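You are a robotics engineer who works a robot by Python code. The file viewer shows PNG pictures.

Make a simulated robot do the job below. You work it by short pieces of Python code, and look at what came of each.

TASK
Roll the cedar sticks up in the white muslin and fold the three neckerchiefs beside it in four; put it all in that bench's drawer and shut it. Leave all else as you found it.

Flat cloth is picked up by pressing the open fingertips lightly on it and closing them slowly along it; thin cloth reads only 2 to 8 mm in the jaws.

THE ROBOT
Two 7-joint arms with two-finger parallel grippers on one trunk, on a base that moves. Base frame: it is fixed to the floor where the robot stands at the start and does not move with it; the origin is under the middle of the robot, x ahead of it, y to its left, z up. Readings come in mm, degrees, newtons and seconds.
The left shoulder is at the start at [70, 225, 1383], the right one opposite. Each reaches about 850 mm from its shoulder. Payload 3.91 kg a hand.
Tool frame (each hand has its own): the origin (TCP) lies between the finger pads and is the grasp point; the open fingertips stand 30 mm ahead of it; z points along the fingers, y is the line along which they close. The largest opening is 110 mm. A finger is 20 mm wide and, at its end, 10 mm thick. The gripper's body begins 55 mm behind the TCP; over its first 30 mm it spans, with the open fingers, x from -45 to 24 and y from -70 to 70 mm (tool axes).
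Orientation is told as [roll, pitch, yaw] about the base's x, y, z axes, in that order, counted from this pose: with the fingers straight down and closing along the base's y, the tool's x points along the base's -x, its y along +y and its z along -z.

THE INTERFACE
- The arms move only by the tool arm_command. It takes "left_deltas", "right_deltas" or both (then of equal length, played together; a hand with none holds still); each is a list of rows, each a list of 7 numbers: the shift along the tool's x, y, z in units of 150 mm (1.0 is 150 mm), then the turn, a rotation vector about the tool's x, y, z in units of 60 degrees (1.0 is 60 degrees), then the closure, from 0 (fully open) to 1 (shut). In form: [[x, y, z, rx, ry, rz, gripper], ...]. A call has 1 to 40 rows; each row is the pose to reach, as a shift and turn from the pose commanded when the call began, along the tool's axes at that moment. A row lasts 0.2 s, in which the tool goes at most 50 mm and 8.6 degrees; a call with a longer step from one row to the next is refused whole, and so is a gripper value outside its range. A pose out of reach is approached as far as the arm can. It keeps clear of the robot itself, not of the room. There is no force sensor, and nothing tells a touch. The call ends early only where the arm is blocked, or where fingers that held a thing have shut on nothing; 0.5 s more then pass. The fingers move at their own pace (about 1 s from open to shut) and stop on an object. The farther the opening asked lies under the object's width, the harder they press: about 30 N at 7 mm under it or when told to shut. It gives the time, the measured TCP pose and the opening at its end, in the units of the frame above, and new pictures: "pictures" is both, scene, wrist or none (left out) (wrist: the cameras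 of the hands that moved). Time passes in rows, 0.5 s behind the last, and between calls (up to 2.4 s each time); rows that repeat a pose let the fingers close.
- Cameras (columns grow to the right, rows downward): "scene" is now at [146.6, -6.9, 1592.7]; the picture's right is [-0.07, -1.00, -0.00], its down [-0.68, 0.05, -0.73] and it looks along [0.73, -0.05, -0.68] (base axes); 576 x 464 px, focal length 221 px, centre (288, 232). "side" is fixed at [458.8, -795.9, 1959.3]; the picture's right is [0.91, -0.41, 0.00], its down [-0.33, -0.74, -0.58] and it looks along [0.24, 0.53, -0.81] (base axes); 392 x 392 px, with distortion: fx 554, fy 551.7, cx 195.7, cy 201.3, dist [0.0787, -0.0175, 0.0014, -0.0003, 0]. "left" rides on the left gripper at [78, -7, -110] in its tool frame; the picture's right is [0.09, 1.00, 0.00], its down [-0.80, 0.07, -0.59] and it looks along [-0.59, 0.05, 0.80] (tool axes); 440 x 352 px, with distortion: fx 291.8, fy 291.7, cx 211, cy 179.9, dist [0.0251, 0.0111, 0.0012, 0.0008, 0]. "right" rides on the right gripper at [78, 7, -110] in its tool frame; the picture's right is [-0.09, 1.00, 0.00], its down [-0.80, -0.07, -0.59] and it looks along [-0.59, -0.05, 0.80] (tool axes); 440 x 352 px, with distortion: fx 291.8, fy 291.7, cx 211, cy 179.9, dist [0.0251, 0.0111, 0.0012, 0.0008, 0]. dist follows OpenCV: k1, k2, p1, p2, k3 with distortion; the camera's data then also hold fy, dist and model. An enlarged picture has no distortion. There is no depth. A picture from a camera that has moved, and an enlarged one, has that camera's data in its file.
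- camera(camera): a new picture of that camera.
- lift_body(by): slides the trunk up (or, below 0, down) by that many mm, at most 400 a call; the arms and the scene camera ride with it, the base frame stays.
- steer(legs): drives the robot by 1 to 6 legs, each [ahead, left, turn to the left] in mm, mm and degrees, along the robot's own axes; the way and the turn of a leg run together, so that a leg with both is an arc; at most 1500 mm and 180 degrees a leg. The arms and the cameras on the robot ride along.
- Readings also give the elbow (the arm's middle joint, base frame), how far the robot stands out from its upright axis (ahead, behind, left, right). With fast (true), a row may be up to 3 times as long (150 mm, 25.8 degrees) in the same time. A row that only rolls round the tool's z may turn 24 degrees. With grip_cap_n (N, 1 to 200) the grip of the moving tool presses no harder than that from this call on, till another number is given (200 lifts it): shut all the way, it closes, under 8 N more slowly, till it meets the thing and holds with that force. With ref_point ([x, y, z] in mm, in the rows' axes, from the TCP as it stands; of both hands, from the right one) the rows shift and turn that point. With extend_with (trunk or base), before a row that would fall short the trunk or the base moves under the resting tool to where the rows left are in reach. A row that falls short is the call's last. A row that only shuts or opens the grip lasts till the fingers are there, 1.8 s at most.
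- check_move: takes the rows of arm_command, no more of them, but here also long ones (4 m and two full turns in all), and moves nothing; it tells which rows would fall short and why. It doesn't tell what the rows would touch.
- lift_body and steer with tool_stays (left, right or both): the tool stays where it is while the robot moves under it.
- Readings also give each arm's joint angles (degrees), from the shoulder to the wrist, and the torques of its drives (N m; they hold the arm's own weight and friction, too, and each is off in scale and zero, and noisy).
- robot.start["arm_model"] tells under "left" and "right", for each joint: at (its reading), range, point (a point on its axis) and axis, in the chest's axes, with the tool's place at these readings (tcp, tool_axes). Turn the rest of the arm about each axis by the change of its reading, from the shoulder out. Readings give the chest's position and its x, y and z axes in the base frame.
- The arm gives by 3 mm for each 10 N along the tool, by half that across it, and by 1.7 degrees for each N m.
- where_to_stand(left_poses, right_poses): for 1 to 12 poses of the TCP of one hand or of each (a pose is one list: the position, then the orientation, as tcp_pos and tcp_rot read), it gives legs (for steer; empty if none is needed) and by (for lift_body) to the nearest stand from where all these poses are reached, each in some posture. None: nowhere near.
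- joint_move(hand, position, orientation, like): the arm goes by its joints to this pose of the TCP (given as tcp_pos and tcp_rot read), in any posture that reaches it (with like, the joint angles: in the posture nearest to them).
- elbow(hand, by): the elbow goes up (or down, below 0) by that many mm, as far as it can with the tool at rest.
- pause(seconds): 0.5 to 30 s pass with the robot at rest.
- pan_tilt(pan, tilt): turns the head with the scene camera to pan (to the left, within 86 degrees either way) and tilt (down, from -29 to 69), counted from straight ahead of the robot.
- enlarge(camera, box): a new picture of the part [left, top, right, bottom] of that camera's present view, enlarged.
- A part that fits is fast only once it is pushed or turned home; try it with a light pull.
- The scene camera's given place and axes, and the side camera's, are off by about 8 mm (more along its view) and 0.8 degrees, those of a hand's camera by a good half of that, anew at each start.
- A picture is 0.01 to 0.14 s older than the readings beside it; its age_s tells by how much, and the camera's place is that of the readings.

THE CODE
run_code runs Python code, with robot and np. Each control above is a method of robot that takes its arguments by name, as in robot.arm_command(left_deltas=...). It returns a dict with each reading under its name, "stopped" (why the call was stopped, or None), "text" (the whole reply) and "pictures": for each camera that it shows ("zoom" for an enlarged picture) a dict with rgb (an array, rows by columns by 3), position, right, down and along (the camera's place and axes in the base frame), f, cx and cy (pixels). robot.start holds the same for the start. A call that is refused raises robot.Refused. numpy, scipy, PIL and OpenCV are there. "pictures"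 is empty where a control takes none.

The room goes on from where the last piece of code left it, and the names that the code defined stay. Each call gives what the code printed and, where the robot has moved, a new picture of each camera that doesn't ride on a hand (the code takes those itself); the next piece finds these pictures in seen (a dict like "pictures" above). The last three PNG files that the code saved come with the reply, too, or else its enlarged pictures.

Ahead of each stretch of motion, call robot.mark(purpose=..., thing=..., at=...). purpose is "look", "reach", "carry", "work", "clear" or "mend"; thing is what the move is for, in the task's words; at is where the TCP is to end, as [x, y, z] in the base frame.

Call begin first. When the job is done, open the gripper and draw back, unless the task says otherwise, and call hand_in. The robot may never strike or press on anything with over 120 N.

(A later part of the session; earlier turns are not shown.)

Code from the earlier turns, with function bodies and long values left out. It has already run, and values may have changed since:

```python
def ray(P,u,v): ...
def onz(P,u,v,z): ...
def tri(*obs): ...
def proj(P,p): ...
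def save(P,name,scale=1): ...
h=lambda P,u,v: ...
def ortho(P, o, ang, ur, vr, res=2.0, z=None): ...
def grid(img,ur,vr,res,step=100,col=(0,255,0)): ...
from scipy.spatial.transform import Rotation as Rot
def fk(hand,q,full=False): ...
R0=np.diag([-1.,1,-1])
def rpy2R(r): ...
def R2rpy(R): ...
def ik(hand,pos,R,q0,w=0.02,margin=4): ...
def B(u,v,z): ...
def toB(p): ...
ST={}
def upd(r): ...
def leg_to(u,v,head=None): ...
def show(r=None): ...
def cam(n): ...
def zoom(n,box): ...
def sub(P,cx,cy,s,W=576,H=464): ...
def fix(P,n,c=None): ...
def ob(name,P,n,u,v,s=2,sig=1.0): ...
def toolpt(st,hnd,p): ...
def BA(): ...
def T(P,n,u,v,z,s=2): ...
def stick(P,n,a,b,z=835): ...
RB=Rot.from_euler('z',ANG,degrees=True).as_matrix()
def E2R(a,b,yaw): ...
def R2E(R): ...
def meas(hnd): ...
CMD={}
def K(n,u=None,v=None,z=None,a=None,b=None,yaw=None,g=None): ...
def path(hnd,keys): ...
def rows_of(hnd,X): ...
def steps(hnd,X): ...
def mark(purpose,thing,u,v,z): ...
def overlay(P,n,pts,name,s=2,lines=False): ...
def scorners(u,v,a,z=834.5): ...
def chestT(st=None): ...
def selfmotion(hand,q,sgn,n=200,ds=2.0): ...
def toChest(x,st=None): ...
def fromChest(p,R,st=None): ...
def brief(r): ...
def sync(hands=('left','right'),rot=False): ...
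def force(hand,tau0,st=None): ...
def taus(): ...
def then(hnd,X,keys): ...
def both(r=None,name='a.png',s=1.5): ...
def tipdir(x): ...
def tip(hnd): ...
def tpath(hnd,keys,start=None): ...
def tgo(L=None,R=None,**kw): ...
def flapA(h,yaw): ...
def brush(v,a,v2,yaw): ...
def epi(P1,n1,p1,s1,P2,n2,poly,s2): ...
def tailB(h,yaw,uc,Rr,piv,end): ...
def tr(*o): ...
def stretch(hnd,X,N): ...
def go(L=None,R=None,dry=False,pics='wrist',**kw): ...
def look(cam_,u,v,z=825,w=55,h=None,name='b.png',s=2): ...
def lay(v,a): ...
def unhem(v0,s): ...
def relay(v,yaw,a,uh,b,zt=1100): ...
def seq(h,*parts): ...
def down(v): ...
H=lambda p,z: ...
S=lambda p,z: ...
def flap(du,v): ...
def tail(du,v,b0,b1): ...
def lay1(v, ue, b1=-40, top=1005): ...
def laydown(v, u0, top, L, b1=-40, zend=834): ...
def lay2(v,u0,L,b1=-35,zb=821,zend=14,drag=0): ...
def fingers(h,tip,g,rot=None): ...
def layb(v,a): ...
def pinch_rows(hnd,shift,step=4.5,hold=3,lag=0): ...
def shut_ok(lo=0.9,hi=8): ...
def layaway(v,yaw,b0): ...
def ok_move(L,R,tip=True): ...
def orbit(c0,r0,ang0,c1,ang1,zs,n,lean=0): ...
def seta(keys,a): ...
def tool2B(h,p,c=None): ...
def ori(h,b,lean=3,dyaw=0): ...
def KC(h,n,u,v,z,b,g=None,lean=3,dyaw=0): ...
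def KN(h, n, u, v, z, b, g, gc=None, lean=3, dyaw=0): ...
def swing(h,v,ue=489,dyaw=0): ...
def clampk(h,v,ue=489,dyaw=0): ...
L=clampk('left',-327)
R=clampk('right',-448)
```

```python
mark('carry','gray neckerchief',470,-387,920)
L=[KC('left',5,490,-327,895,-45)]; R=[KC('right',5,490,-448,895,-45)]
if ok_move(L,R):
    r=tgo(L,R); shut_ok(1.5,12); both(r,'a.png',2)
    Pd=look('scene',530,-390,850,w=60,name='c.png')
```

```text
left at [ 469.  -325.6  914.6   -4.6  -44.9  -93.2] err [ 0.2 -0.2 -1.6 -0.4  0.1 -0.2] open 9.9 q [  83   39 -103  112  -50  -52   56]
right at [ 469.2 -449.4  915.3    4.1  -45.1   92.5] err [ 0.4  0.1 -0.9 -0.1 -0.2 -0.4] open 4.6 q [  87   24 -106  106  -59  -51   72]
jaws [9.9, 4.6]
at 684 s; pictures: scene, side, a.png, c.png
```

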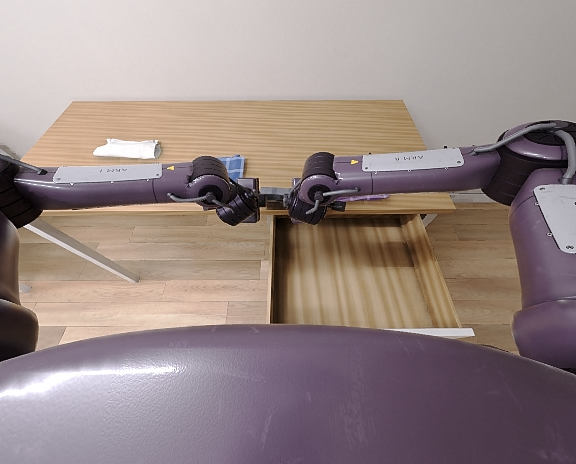

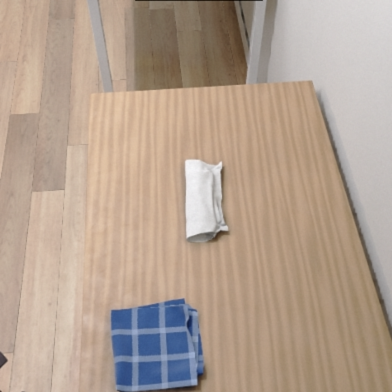

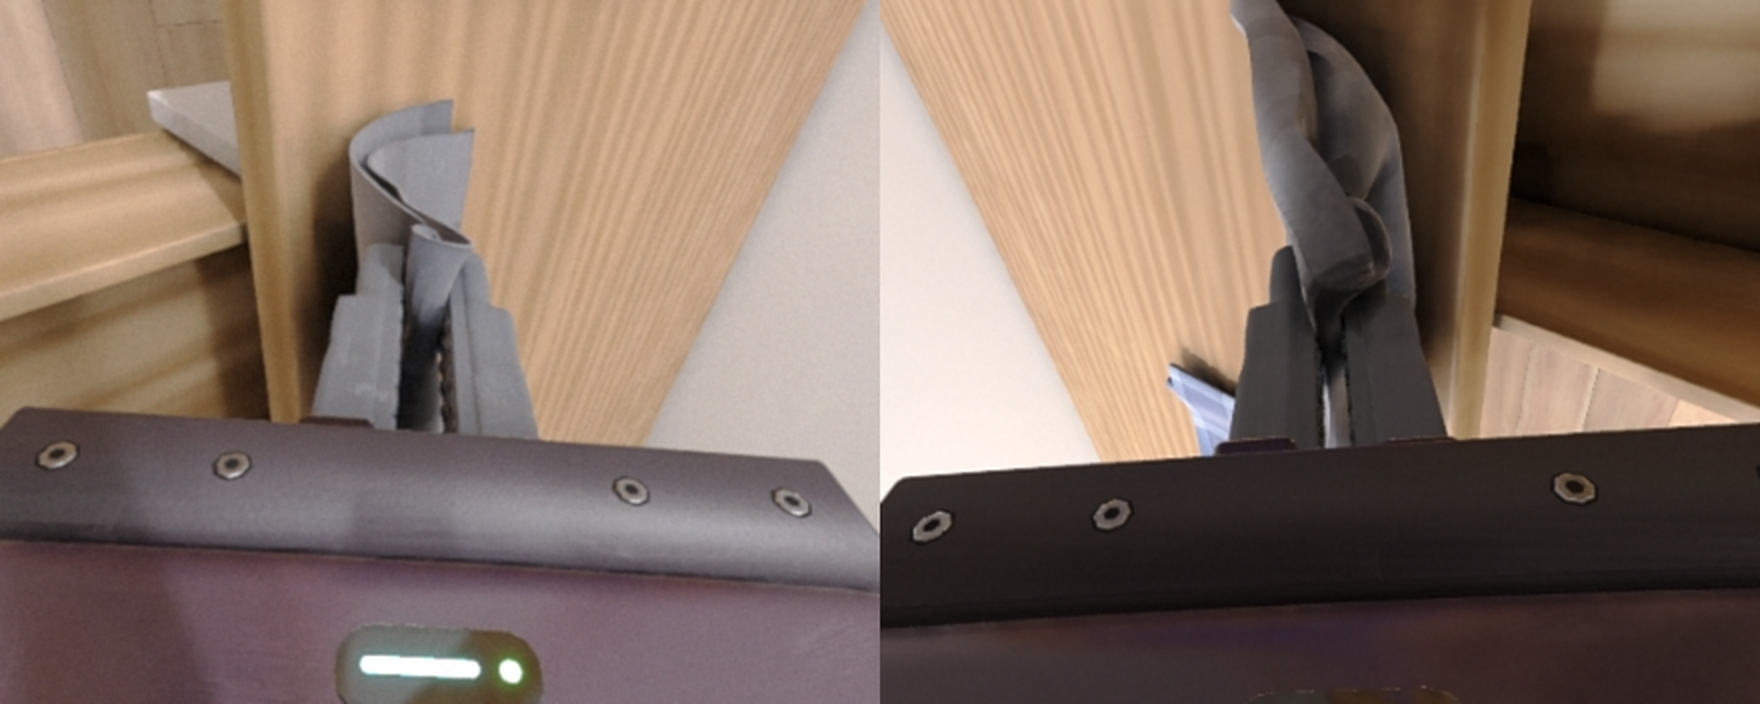

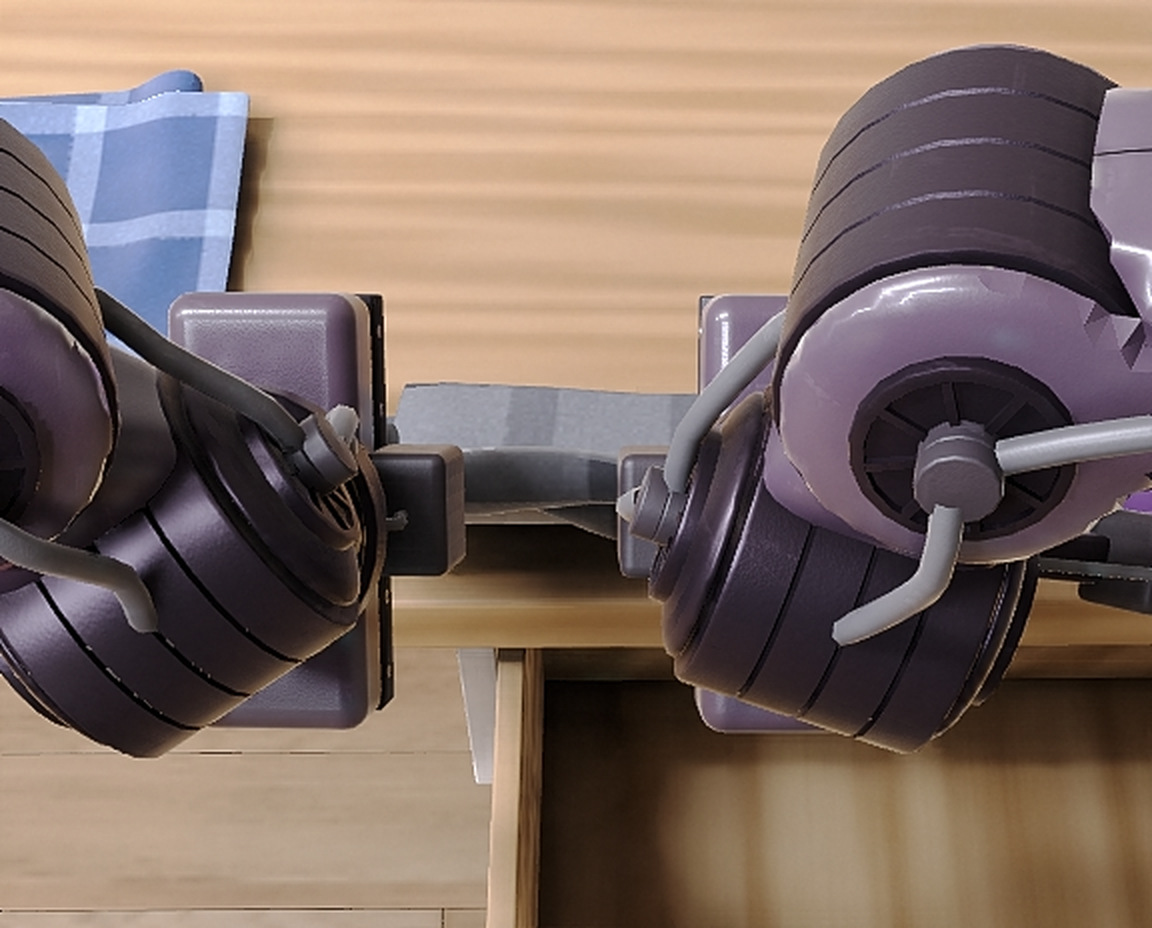

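```python
mark('carry','gray neckerchief',458,-503,855)
def carry(h,v0,dv): return [KC(h,4,482,v0+.1*dv,958,-32),KC(h,5,462,v0+.8*dv,935,-26),KC(h,6,469,v0+dv,828,-25)]
L=carry('left',-327,-116); R=carry('right',-448,-116)
if ok_move(L,R):
    r=tgo(L,R); shut_ok(1.5,12); Q=r['pictures']; both(r,'a.png',2)
    Pd=look('scene',450,-500,750,w=70,name='c.png')
```

```text
left at [ 456.4 -442.2  854.4   -3.4  -24.8  -91.2] err [ 0.1 -0.8 -0.8 -0.1  0.1  0.2] open 9.9 q [  86   10 -108   87  -62  -27   74]
right at [ 456.6 -566.4  853.9    3.3  -25.    91.4] err [ 0.3 -0.8 -1.3 -0.  -0.1  0. ] open 4.6 q [  83   43 -106  104  -54  -29   54]
jaws [9.9, 4.6]
at 689 s; pictures: scene, side, a.png, c.png
```

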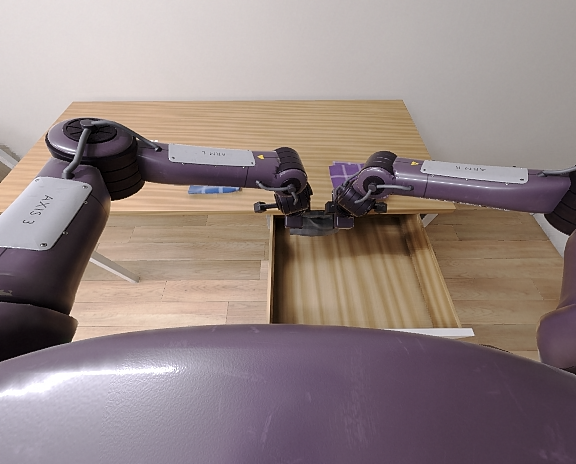

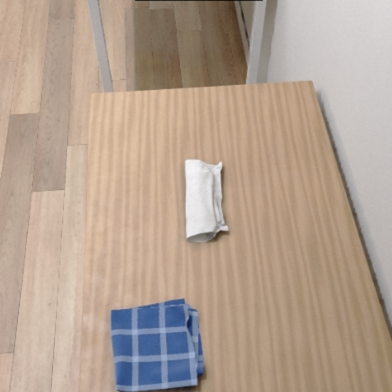

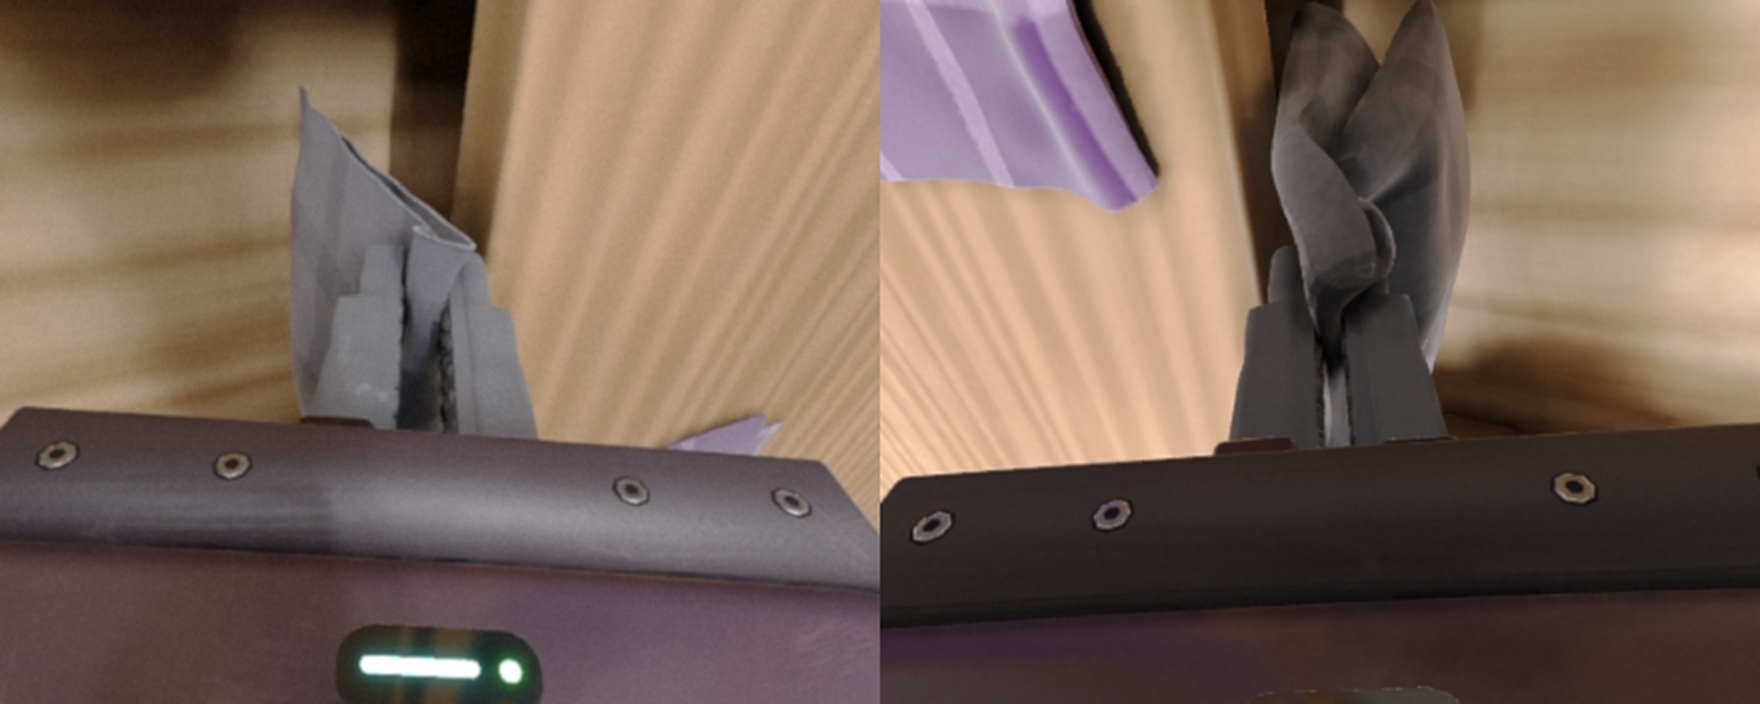

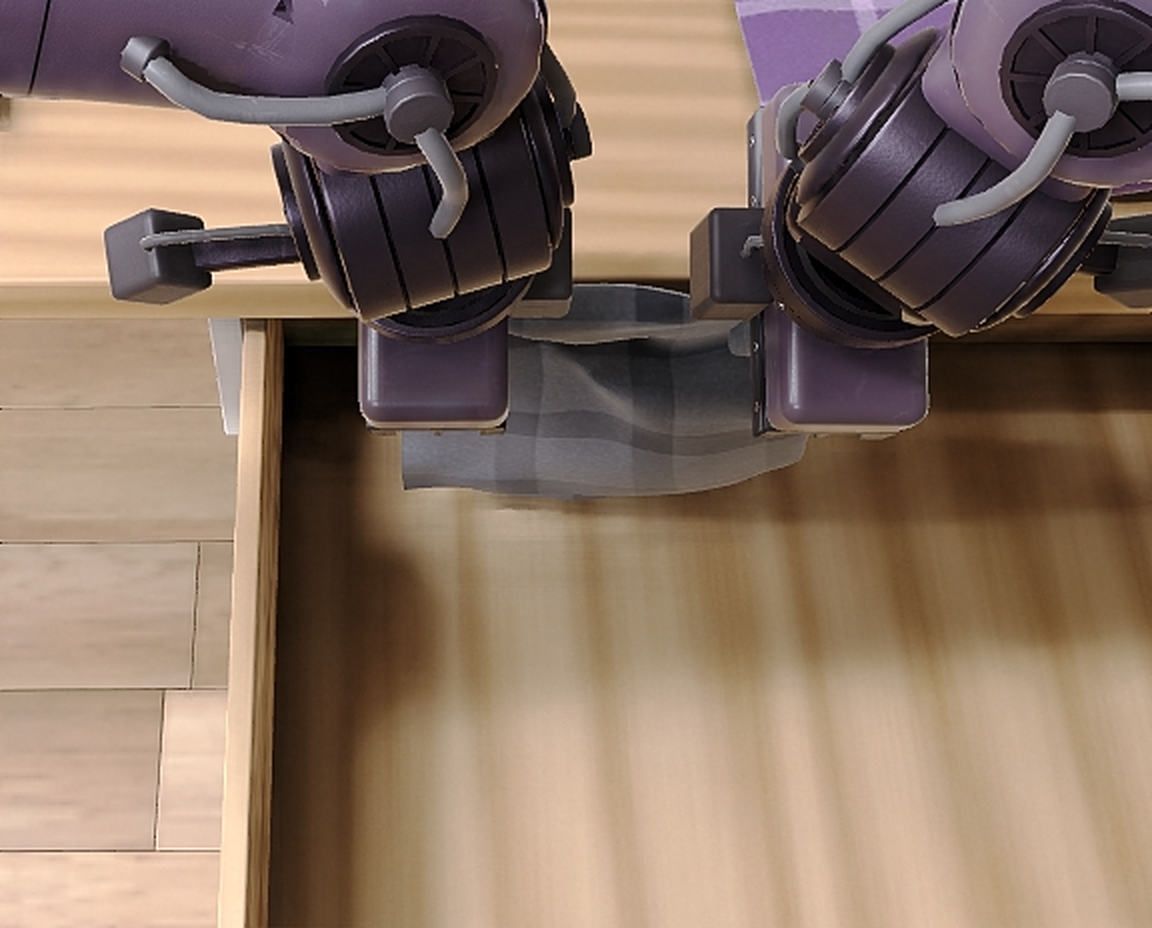

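```python
print(tr((Q['left'],'left',302,88,2),(Pd,'scene',404,488,2)))
print(tr((Q['right'],'right',1425-880,0,2),(Pd,'scene',805,457,2)))
for z in (672,680,690): print(T(Pd,'scene',404,488,z),T(Pd,'scene',600,495,z),T(Pd,'scene',805,457,z))
print(T(Pd,'scene',600,510,672))
```

```text
(array([ 471.9, -428.9,  696.3]), array([3.1, 3.1]))
(array([ 479.7, -607.6,  709.2]), array([0.6, 0.6]))
[ 483.4 -426.9  672. ] [ 480.1 -519.   672. ] [ 501.5 -617.6  672. ]
[ 478.8 -426.9  680. ] [ 475.5 -518.   680. ] [ 496.7 -615.5  680. ]
[ 473.  -426.8  690. ] [ 469.8 -516.7  690. ] [ 490.7 -612.9  690. ]
[ 472.  -518.6  672. ]
at 689 s; pictures: none, as the robot has not moved
```

```python
mark('carry','gray neckerchief',322,-491,714)
def layin(h,v,u0,L,zb=672,drag=6,b1=-32,zend=16,dv=0):
    return [KC(h,2,u0,v+dv*.6,zb+L+1,-25),KC(h,3,u0-33,v+dv,zb+L-11,-26),KC(h,2,u0-.54*L,v+dv,zb+.667*L,-28),KC(h,2,u0-.815*L-drag*.3,v+dv,zb+.37*L,b1+2),KC(h,3,u0-L-drag,v+dv,zb+zend,b1)]
L=layin('left',-443,478,135,dv=11); R=layin('right',-564,478,135,dv=11)
if ok_move(L,R):
    r=tgo(L,R); shut_ok(1.5,12); Q=r['pictures']; both(r,'a.png',2)
    Pd=look('scene',400,-500,700,w=70,name='c.png')
```

```text
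left at [ 321.6 -430.4  712.8   -3.3  -31.6  -92. ] err [ 0.5  0.  -0.6  0.2  0.3 -0.1] open 9.9 q [  69    7 -124   94  -45  -54   79]
right at [ 321.5 -554.4  712.9    3.6  -31.7   91.5] err [ 0.4  0.2 -0.5  0.1  0.2 -0.3] open 4.6 q [  66   41 -128  109   -9  -55   36]
jaws [9.9, 4.6]
at 693 s; pictures: scene, side, a.png, c.png
```

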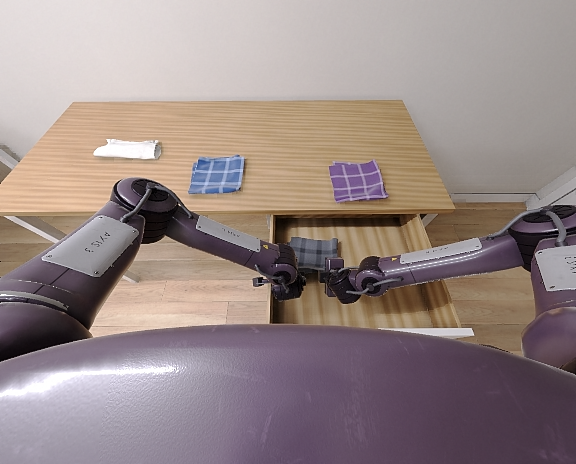

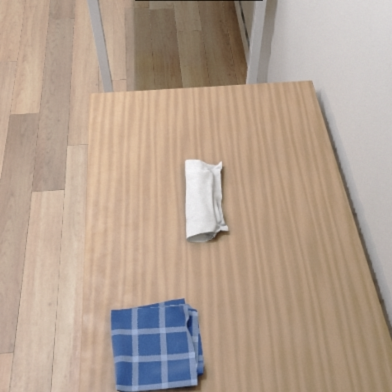

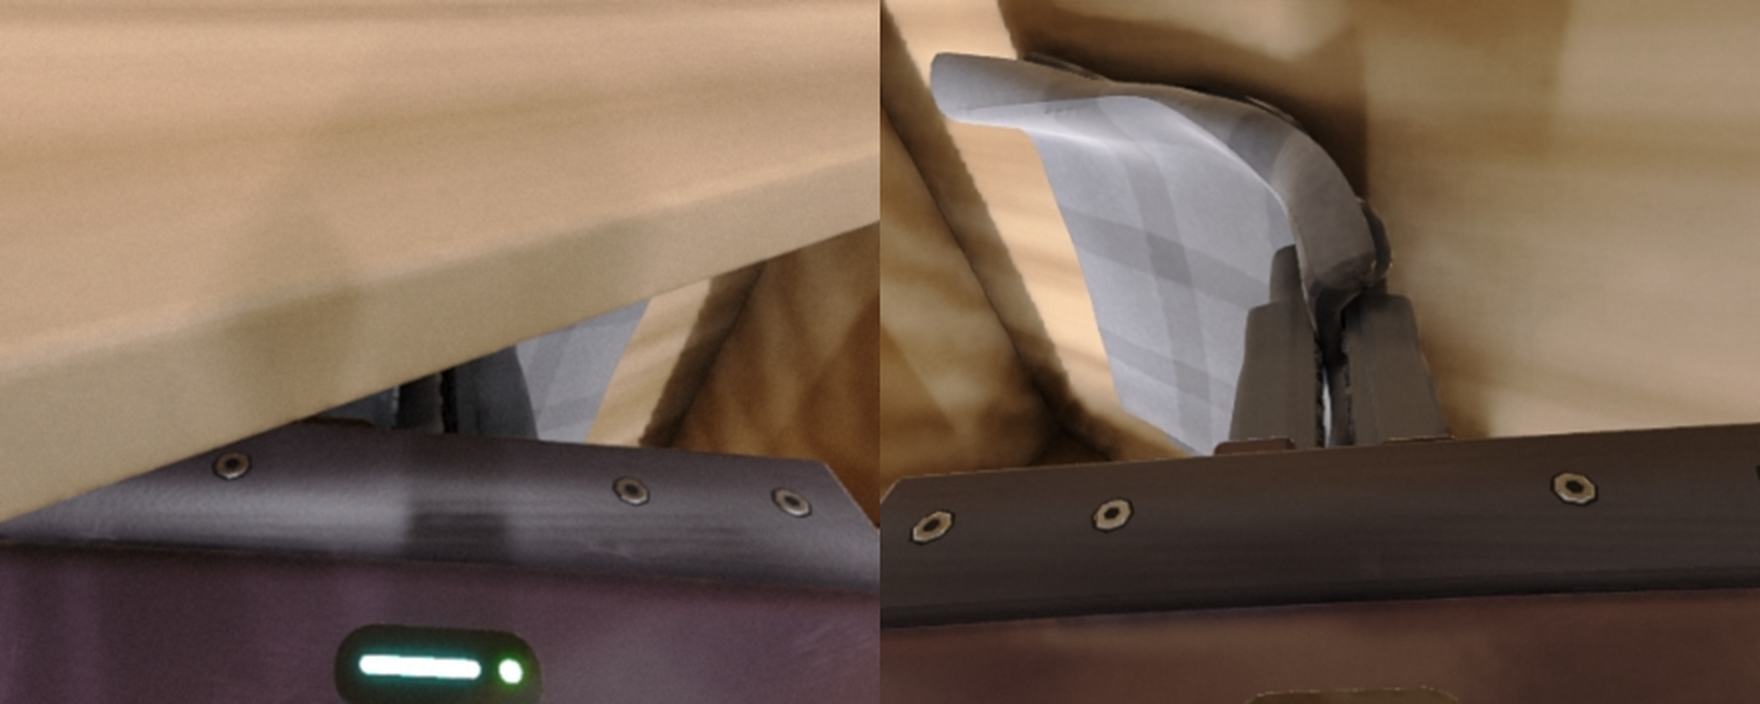

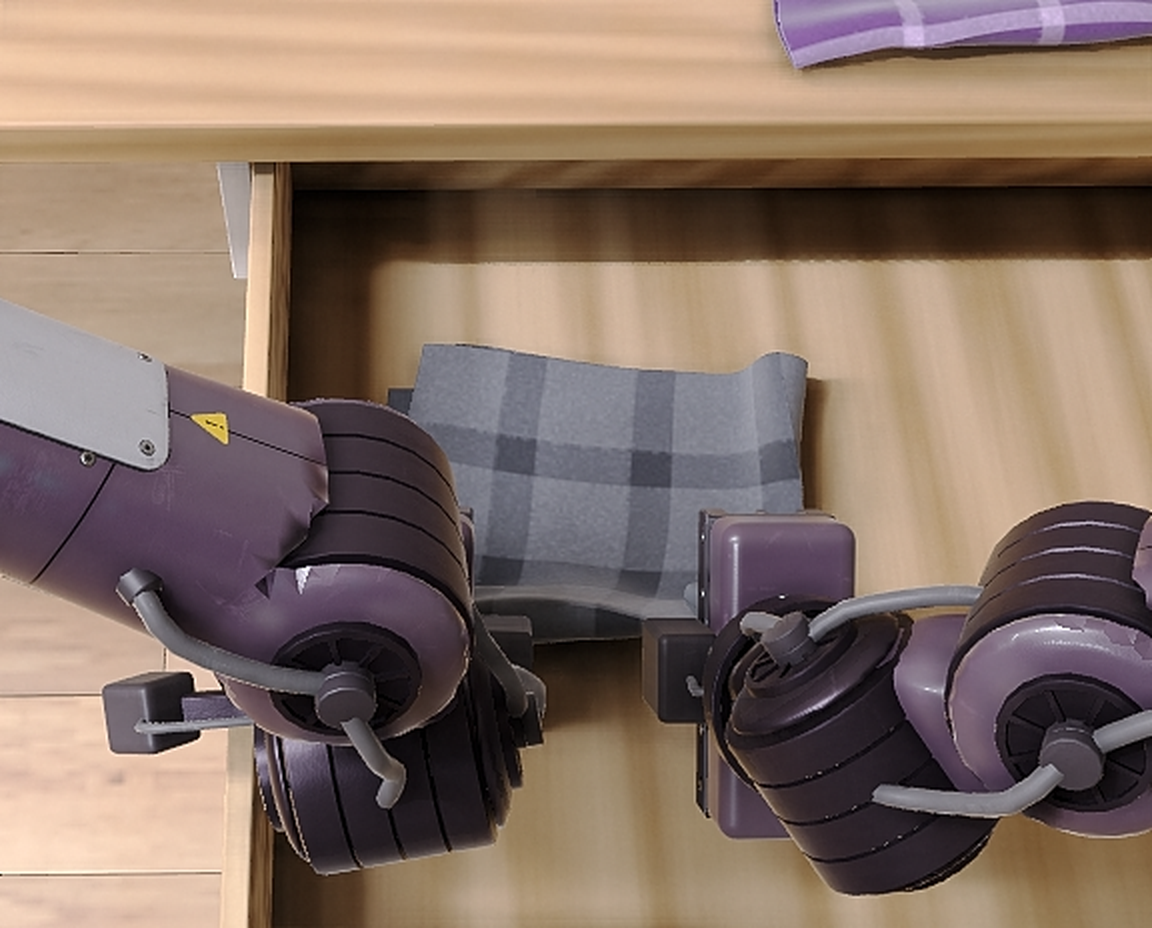

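```python
mark('clear','gray neckerchief',330,-491,925)
def letgo(h,v,u,z,b=-32,top=900,ut=335): return [KN(h,3,u-15,v,z-2,b,30),KN(h,2,u-42,v,z+14,b,36),KC(h,3,u-38,v,z+110,-22,46),KC(h,3,ut,v,top,-10,56)]
L=letgo('left',-432,337,688); R=letgo('right',-553,337,688)
if ok_move(L,R):
    r=tgo(L,R); Q=r['pictures']; both(r,'a.png',2)
    Pd=look('scene',400,-500,700,w=70,name='c.png')
```

```text
left at [ 329.7 -430.7  928.8   -2.9   -9.9  -90.5] err [-0.1 -0.2 -0.7  0.2  0.1  0. ] open 56.8 q [ 101   13 -107  111  -72   -6   97]
right at [ 330.1 -554.6  928.7    3.3  -10.    90.4] err [ 0.3 -0.1 -0.8  0.2  0.  -0.1] open 54.5 q [  94   46 -102  126  -76  -12   78]
at 696 s; pictures: scene, side, a.png, c.png
```

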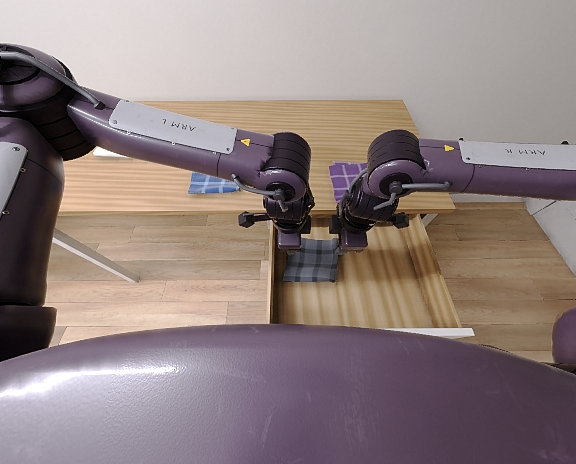

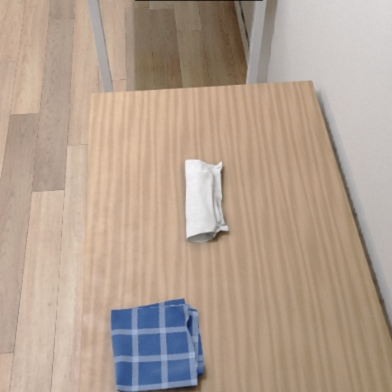

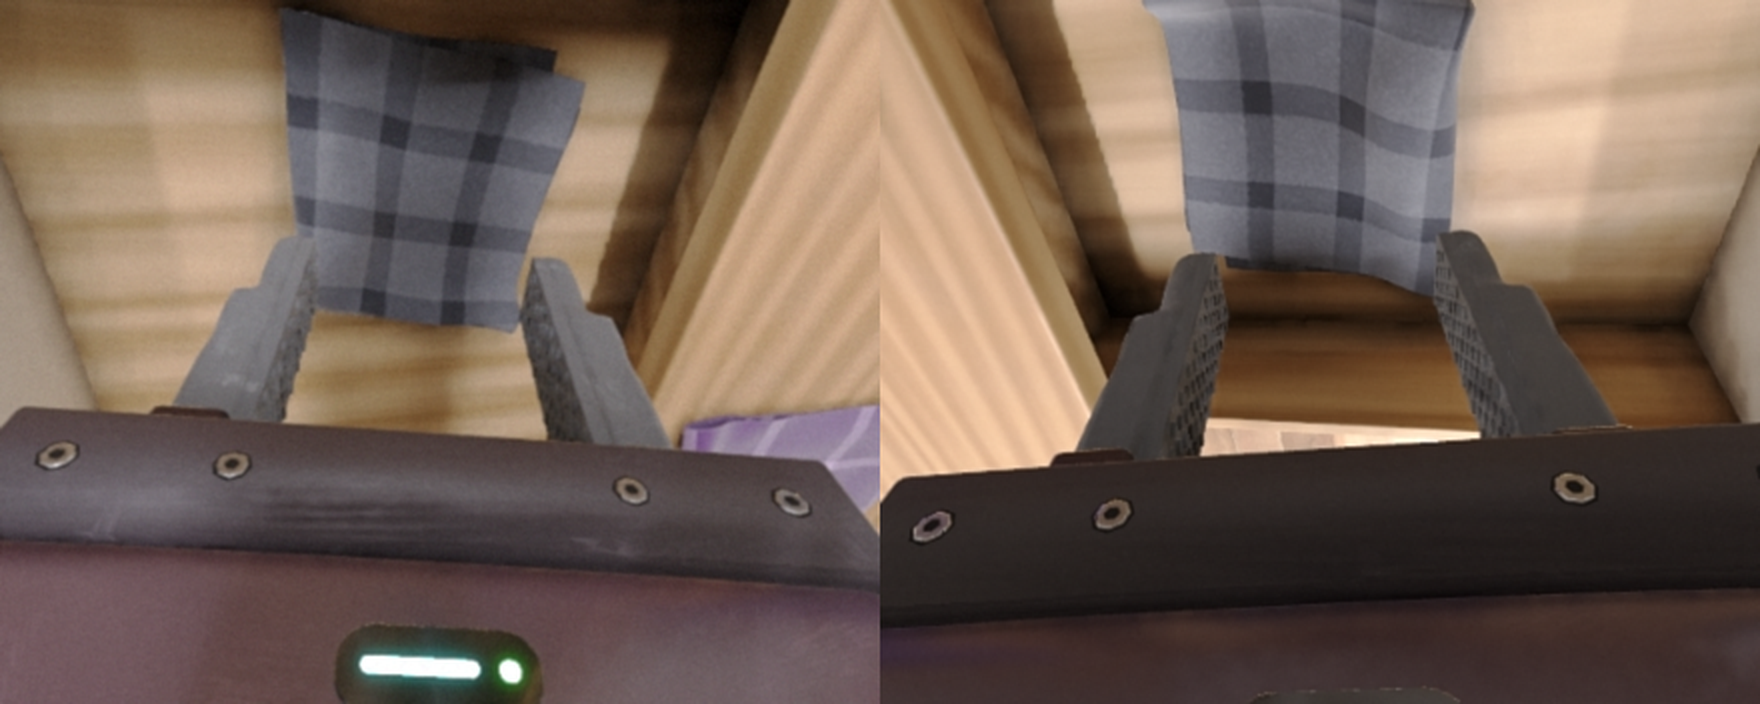

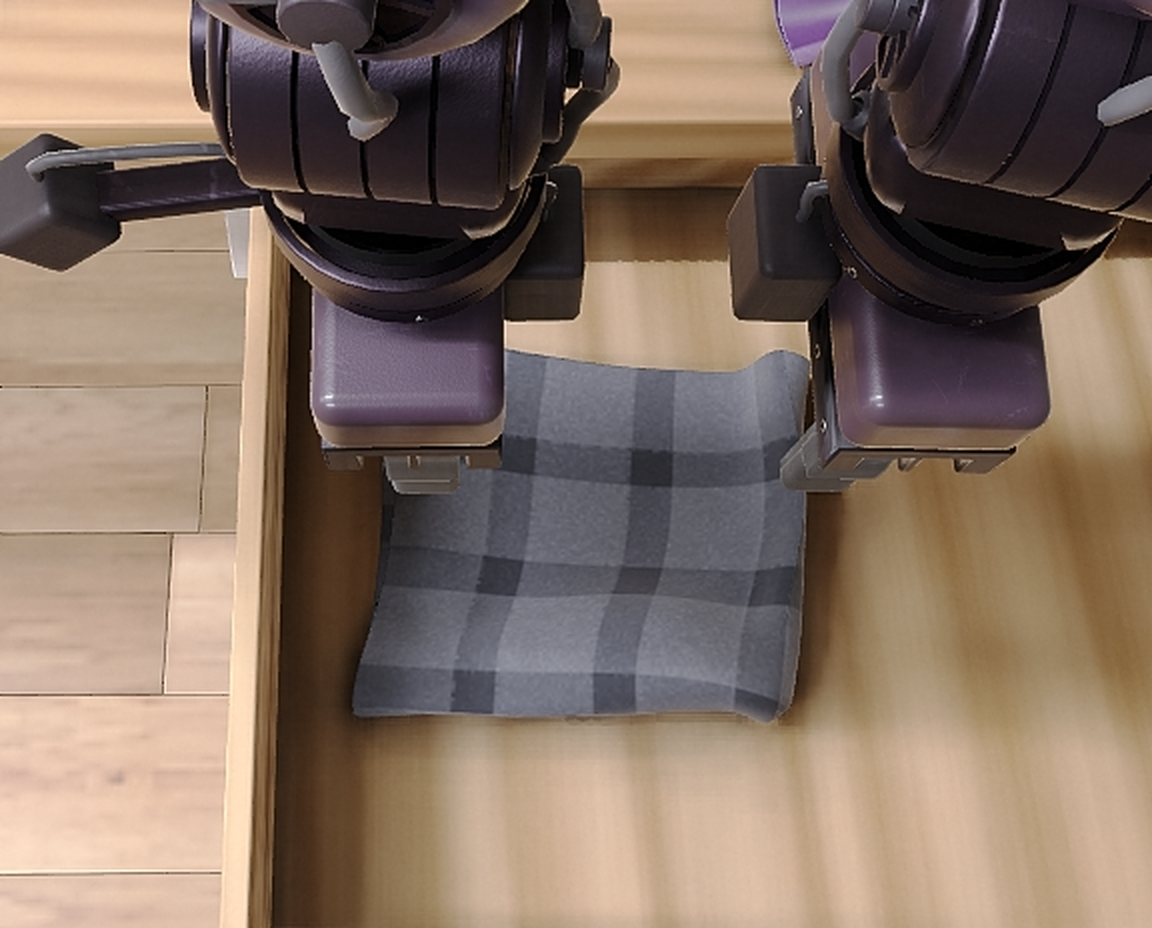

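```python
for p in [(353,714),(780,722),(806,358),(520,352)]: print(p,T(Pd,'scene',*p,678))
for p in [(281,9),(556,50),(585,84),(517,331)]: print('L',p,T(Q['left'],'left',*p,676))
def pose(h,tip,b,lean=3,dyaw=0):
    e=ori(h,b,lean,dyaw); R=E2R(*e); p=np.array(tip)-30*R[:,2]
    return list(map(float,B(*p)))+list(map(float,R2rpy(RB@R)))
print(pose('left',(335,-432,900),-10),ST['left_tcp_pos'],ST['left_tcp_rot'])
print(r['text'])
```

```text
(353, 714) [ 295.9 -402.7  678. ]
(780, 722) [ 293.7 -579.6  678. ]
(806, 358) [ 466.5 -609.1  678. ]
(520, 352) [ 468.9 -476.8  678. ]
L (281, 9) [ 297.  -407.1  676. ]
L (556, 50) [ 451.6 -418.1  676. ]
L (585, 84) [ 474.6 -435.4  676. ]
L (517, 331) [ 469.  -621.7  676. ]
[167.20052990911464, -515.8298352648548, 929.5037432463984, 10.013445902640296, -2.9543825097967016, -110.02140672810829] [167.0, -516.0, 928.8] [9.9, -2.8, -110.0]
time: 695.9
left_tcp_pos: [167.0, -516.0, 928.8]
left_tcp_rot: [9.9, -2.8, -110.0]
left_opening: 56.8
left_joint angles: [100.7, 13.2, -106.6, 111.0, -71.5, -5.6, 96.7]
left_joint torques: [11.42, 1.75, 6.75, -0.23, 0.02, -0.15, -0.04]
left_elbow: [229.0, -233.0, 1273.0]
right_tcp_pos: [126.0, -633.0, 928.7]
right_tcp_rot: [-10.0, -3.2, 70.9]
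right_opening: 54.5
right_joint angles: [94.2, 45.9, -101.5, 125.5, -76.2, -12.0, 78.3]
right_joint torques: [8.57, -0.5, 5.81, 0.4, 0.17, -0.06, 0.0]
right_elbow: [-71.0, -871.0, 1236.0]
left joints allow a turn about the tool's z of: [290.0, -80.0]
right joints allow a turn about the tool's z of: [90.0, -260.0]
trunk travel left (down, up): [-719.0, 221.0]
robot x, y, heading: [-204.1, -371.7, -19.7]
stands out: [440.0, 260.0, 340.0, 500.0]
chest position: [-200.0, -373.9, 1223.1]
chest axes: [[0.9426, -0.3339, -0.004], [0.3339, 0.9426, 0.0009], [0.0035, -0.0022, 1.0]]
head pan, tilt: [0.0, 57.9]
at 696 s; pictures: none, as the robot has not moved
```

```python
mark('reach','purple neckerchief',537,-672,900)
r=upd(robot.steer(legs=[leg_to(-72,-690)])); sync(); show()
L=[KC('left',7,528,-611,872,0,62,dyaw=6)]; R=[KC('right',7,545,-731,872,0,62,dyaw=6)]
if not r['stopped'] and ok_move(L,R):
    r=tgo(L,R); Q=r['pictures']; both(r,'a.png',2)
    Pd=look('scene',580,-670,830,w=52,name='c.png')
```

```text
left [ 327.9 -698.4  929.1] [  9.9  -2.7 -90.1] open 56.8 q [ 101.   13. -107.  111.  -72.   -6.   97.] elb [ 290. -411. 1273.]
right [ 328.7 -822.   928.5] [-10.   -3.3  90.8] open 54.5 q [  94.   46. -102.  126.  -76.  -12.   78.] elb [  224. -1113.  1235.]
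t 698.4 base [ -72.1 -685. ] -19.1 chest z 1223.1 stopped None
stretched to 8
left at [ 527.9 -607.9  901.6   -3.1   -0.5  -83.8] err [ 0.1  1.5 -0.4 -0.1 -0.2  0.2] open 61.1 q [  96   10 -116   60  -68   19   58]
right at [ 544.9 -731.1  902.6    3.     0.3   96.1] err [-0.2  1.4  0.6 -0.   0.   0.1] open 61.7 q [  93    1 -113   45  -73   20   41]
at 702 s; pictures: scene, side, a.png, c.png
```

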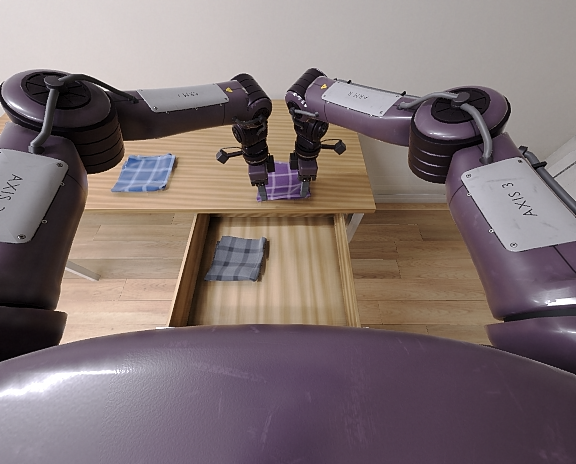

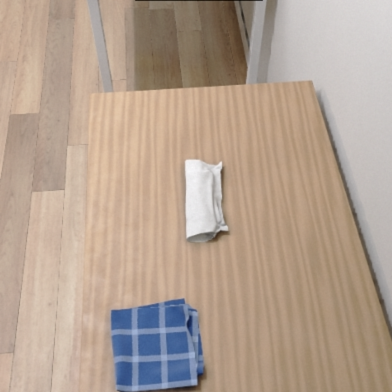

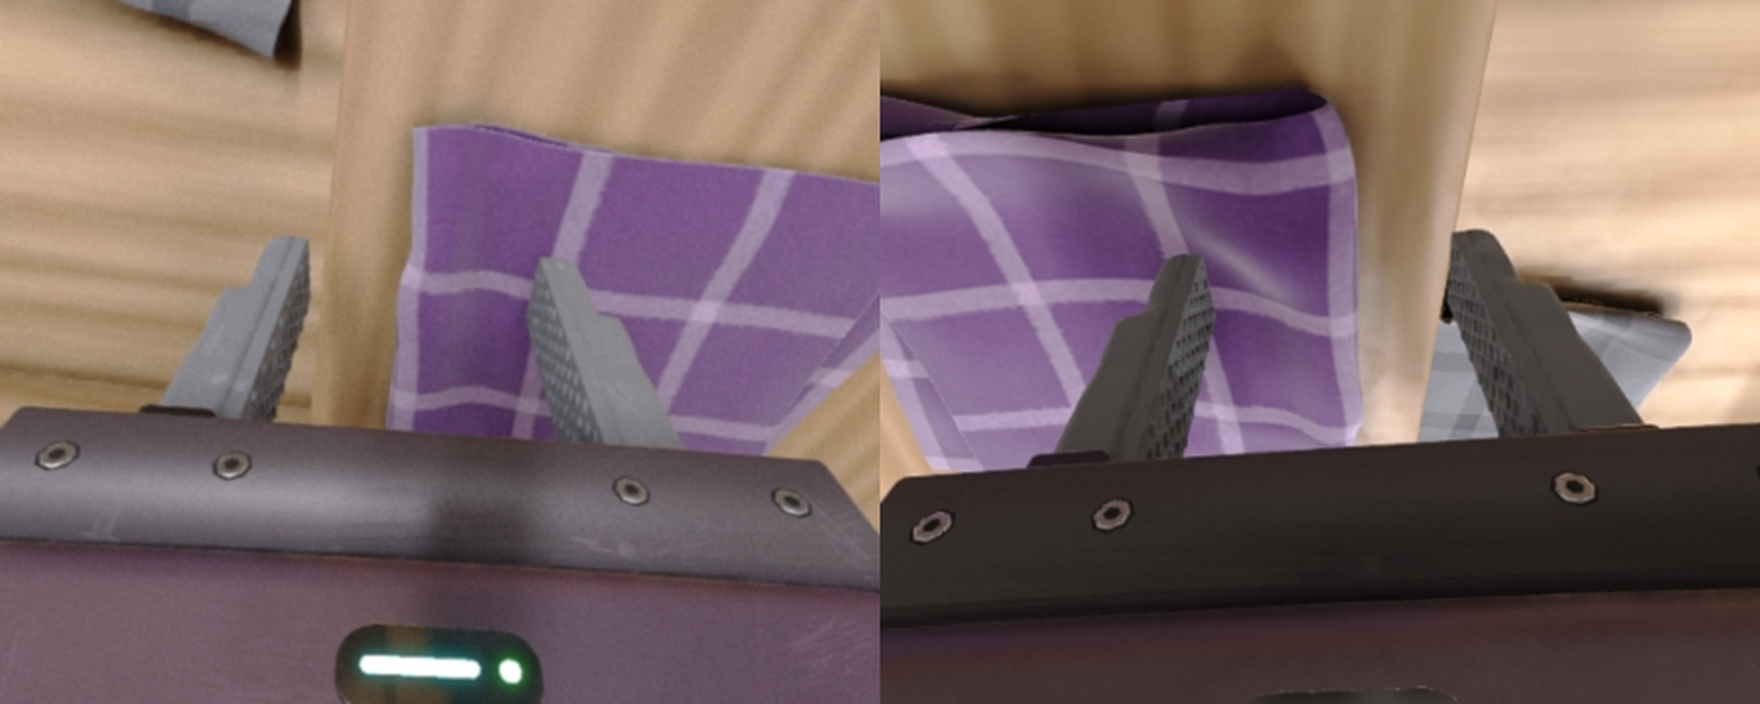

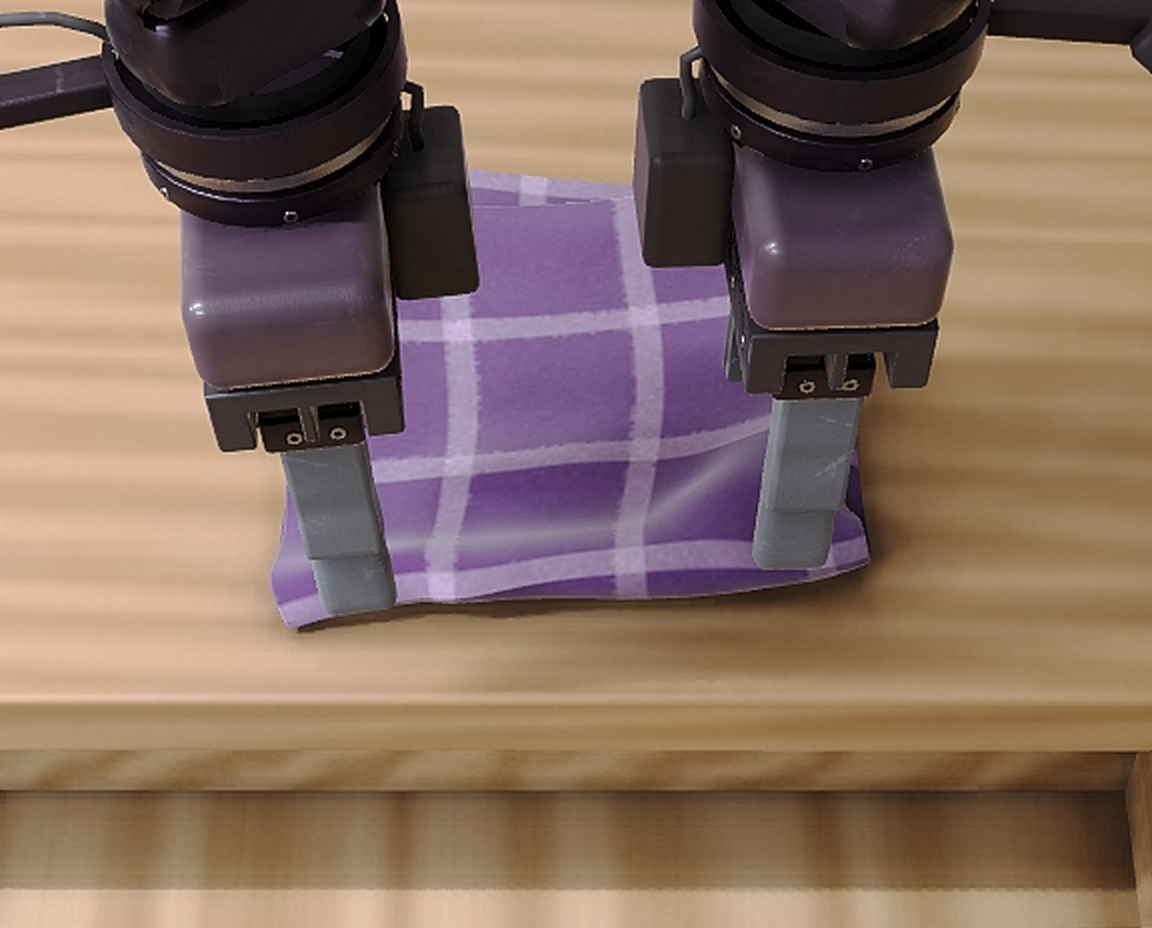

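```python
for p in [(414,128),(412,200),(408,262),(390,410),(470,124),(600,150),(780,170)]: print('L',p,T(Q['left'],'left',*p,825))
for p in [(1325,98),(1352,155),(1358,230),(1360,400),(1175,100),(1150,137),(930,135)]: print('R',p,T(Q['right'],'right',p[0]-880,p[1],830))
print('edge',T(Q['left'],'left',348,5,818),T(Q['left'],'left',312,400,818),T(Q['right'],'right',1497-880,10,818),T(Q['right'],'right',1422-880,420,818))
print(tr((Q['right'],'right',1326-880,100,2),(Pd,'scene',870,560,2)),tr((Q['left'],'left',414,128,2),(Pd,'scene',292,630,2)))
save(zoom('left',[190,30,310,126]),'a.png',2)
```

```text
L (414, 128) [ 521.3 -585.3  825. ]
L (412, 200) [ 525.  -608.3  825. ]
L (408, 262) [ 527.9 -631.8  825. ]
L (390, 410) [ 533.5 -706.4  825. ]
L (470, 124) [ 537.9 -580.8  825. ]
L (600, 150) [ 579.9 -580.7  825. ]
L (780, 170) [ 638.5 -576.1  825. ]
R (1325, 98) [ 545.9 -762.1  830. ]
R (1352, 155) [ 537.3 -746.3  830. ]
R (1358, 230) [ 533.6 -722.   830. ]
R (1360, 400) [ 527.1 -646.2  830. ]
R (1175, 100) [ 587.9 -760.9  830. ]
R (1150, 137) [ 596.5 -750.6  830. ]
R (930, 135) [ 659.6 -749.7  830. ]
edge [ 497.2 -558.3  818. ] [ 498.9 -713.8  818. ] [ 499.6 -781.7  818. ] [ 496.7 -623.1  818. ]
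(array([ 545.7, -760.8,  828.6]), array([0.4, 0.4])) (array([ 520.9, -584.9,  824. ]), array([0.8, 0.8]))
at 702 s; pictures: a.png
```

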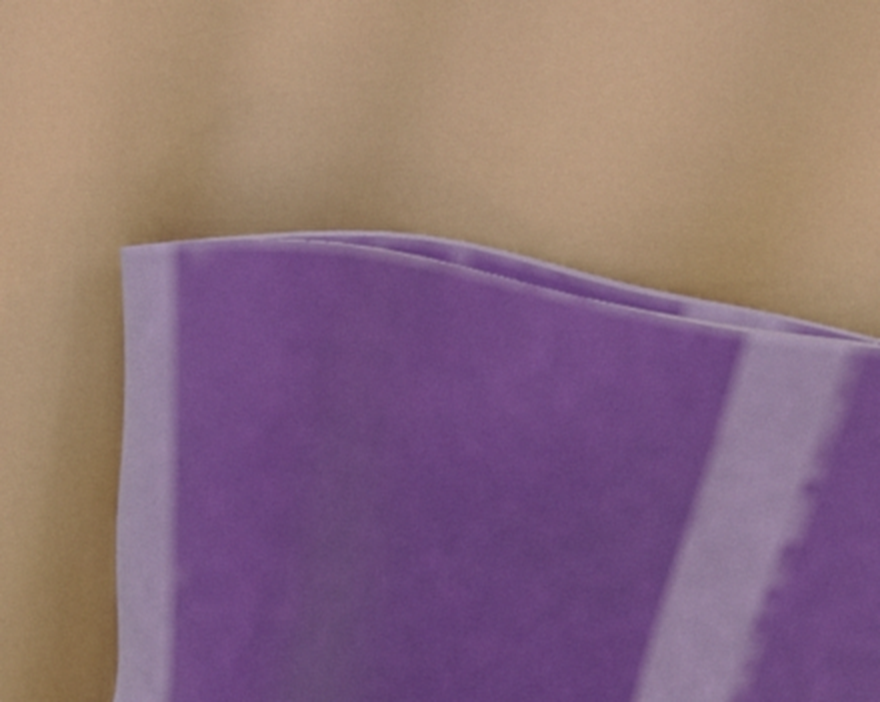

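```python
mark('reach','purple neckerchief',538,-676,852)
L=[KC('left',3,534,-617,836,0,70,dyaw=4),KC('left',2,534,-617,822.4,0,70,dyaw=4)]
R=[KC('right',3,542,-733,836,0,70,dyaw=4),KC('right',2,542,-733,822.4,0,70,dyaw=4)]
if ok_move(L,R):
    r=tgo(L,R); both(r,'b.png',1.5)
    ez=[meas(h)[2]-CMD[h][2] for h in('left','right')]; print(ez)
    if min(ez)>0.6:
        mark('work','purple neckerchief',468,-676,852)
        L=[KC('left',8,467,-618,822.4,0,70,dyaw=1)]; R=[KC('right',8,469,-734,822.4,0,70,dyaw=1)]
        if ok_move(L,R):
            r=tgo(L,R); Q=r['pictures']; both(r,'a.png',2)
            Pd=look('scene',540,-670,830,w=52,name='c.png')
```

```text
left at [ 533.9 -613.6  854.3   -3.1   -0.4  -85.6] err [ 0.   1.9  1.9 -0.1 -0.2  0.4] open 70.0 q [  91    6 -118   52  -64   19   55]
right at [ 541.7 -732.4  853.9    3.     0.3   94.4] err [-0.4  2.2  1.5 -0.   0.1  0.4] open 69.6 q [  87    0 -114   41  -69   18   42]
[np.float64(1.9411139573628589), np.float64(1.541113957362768)]
left at [ 467.6 -615.3  853.9   -2.9   -0.9  -88.9] err [ 0.6  1.1  1.5  0.1 -0.8  0.1] open 70.3 q [  93   16 -116   76  -63    9   63]
right at [ 467.7 -734.2  853.9    2.9   -0.1   91.5] err [-1.3  1.4  1.5 -0.1 -0.2  0.5] open 69.6 q [  89   14 -109   72  -68    6   59]
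at 705 s; pictures: scene, side, b.png, a.png, c.png
```

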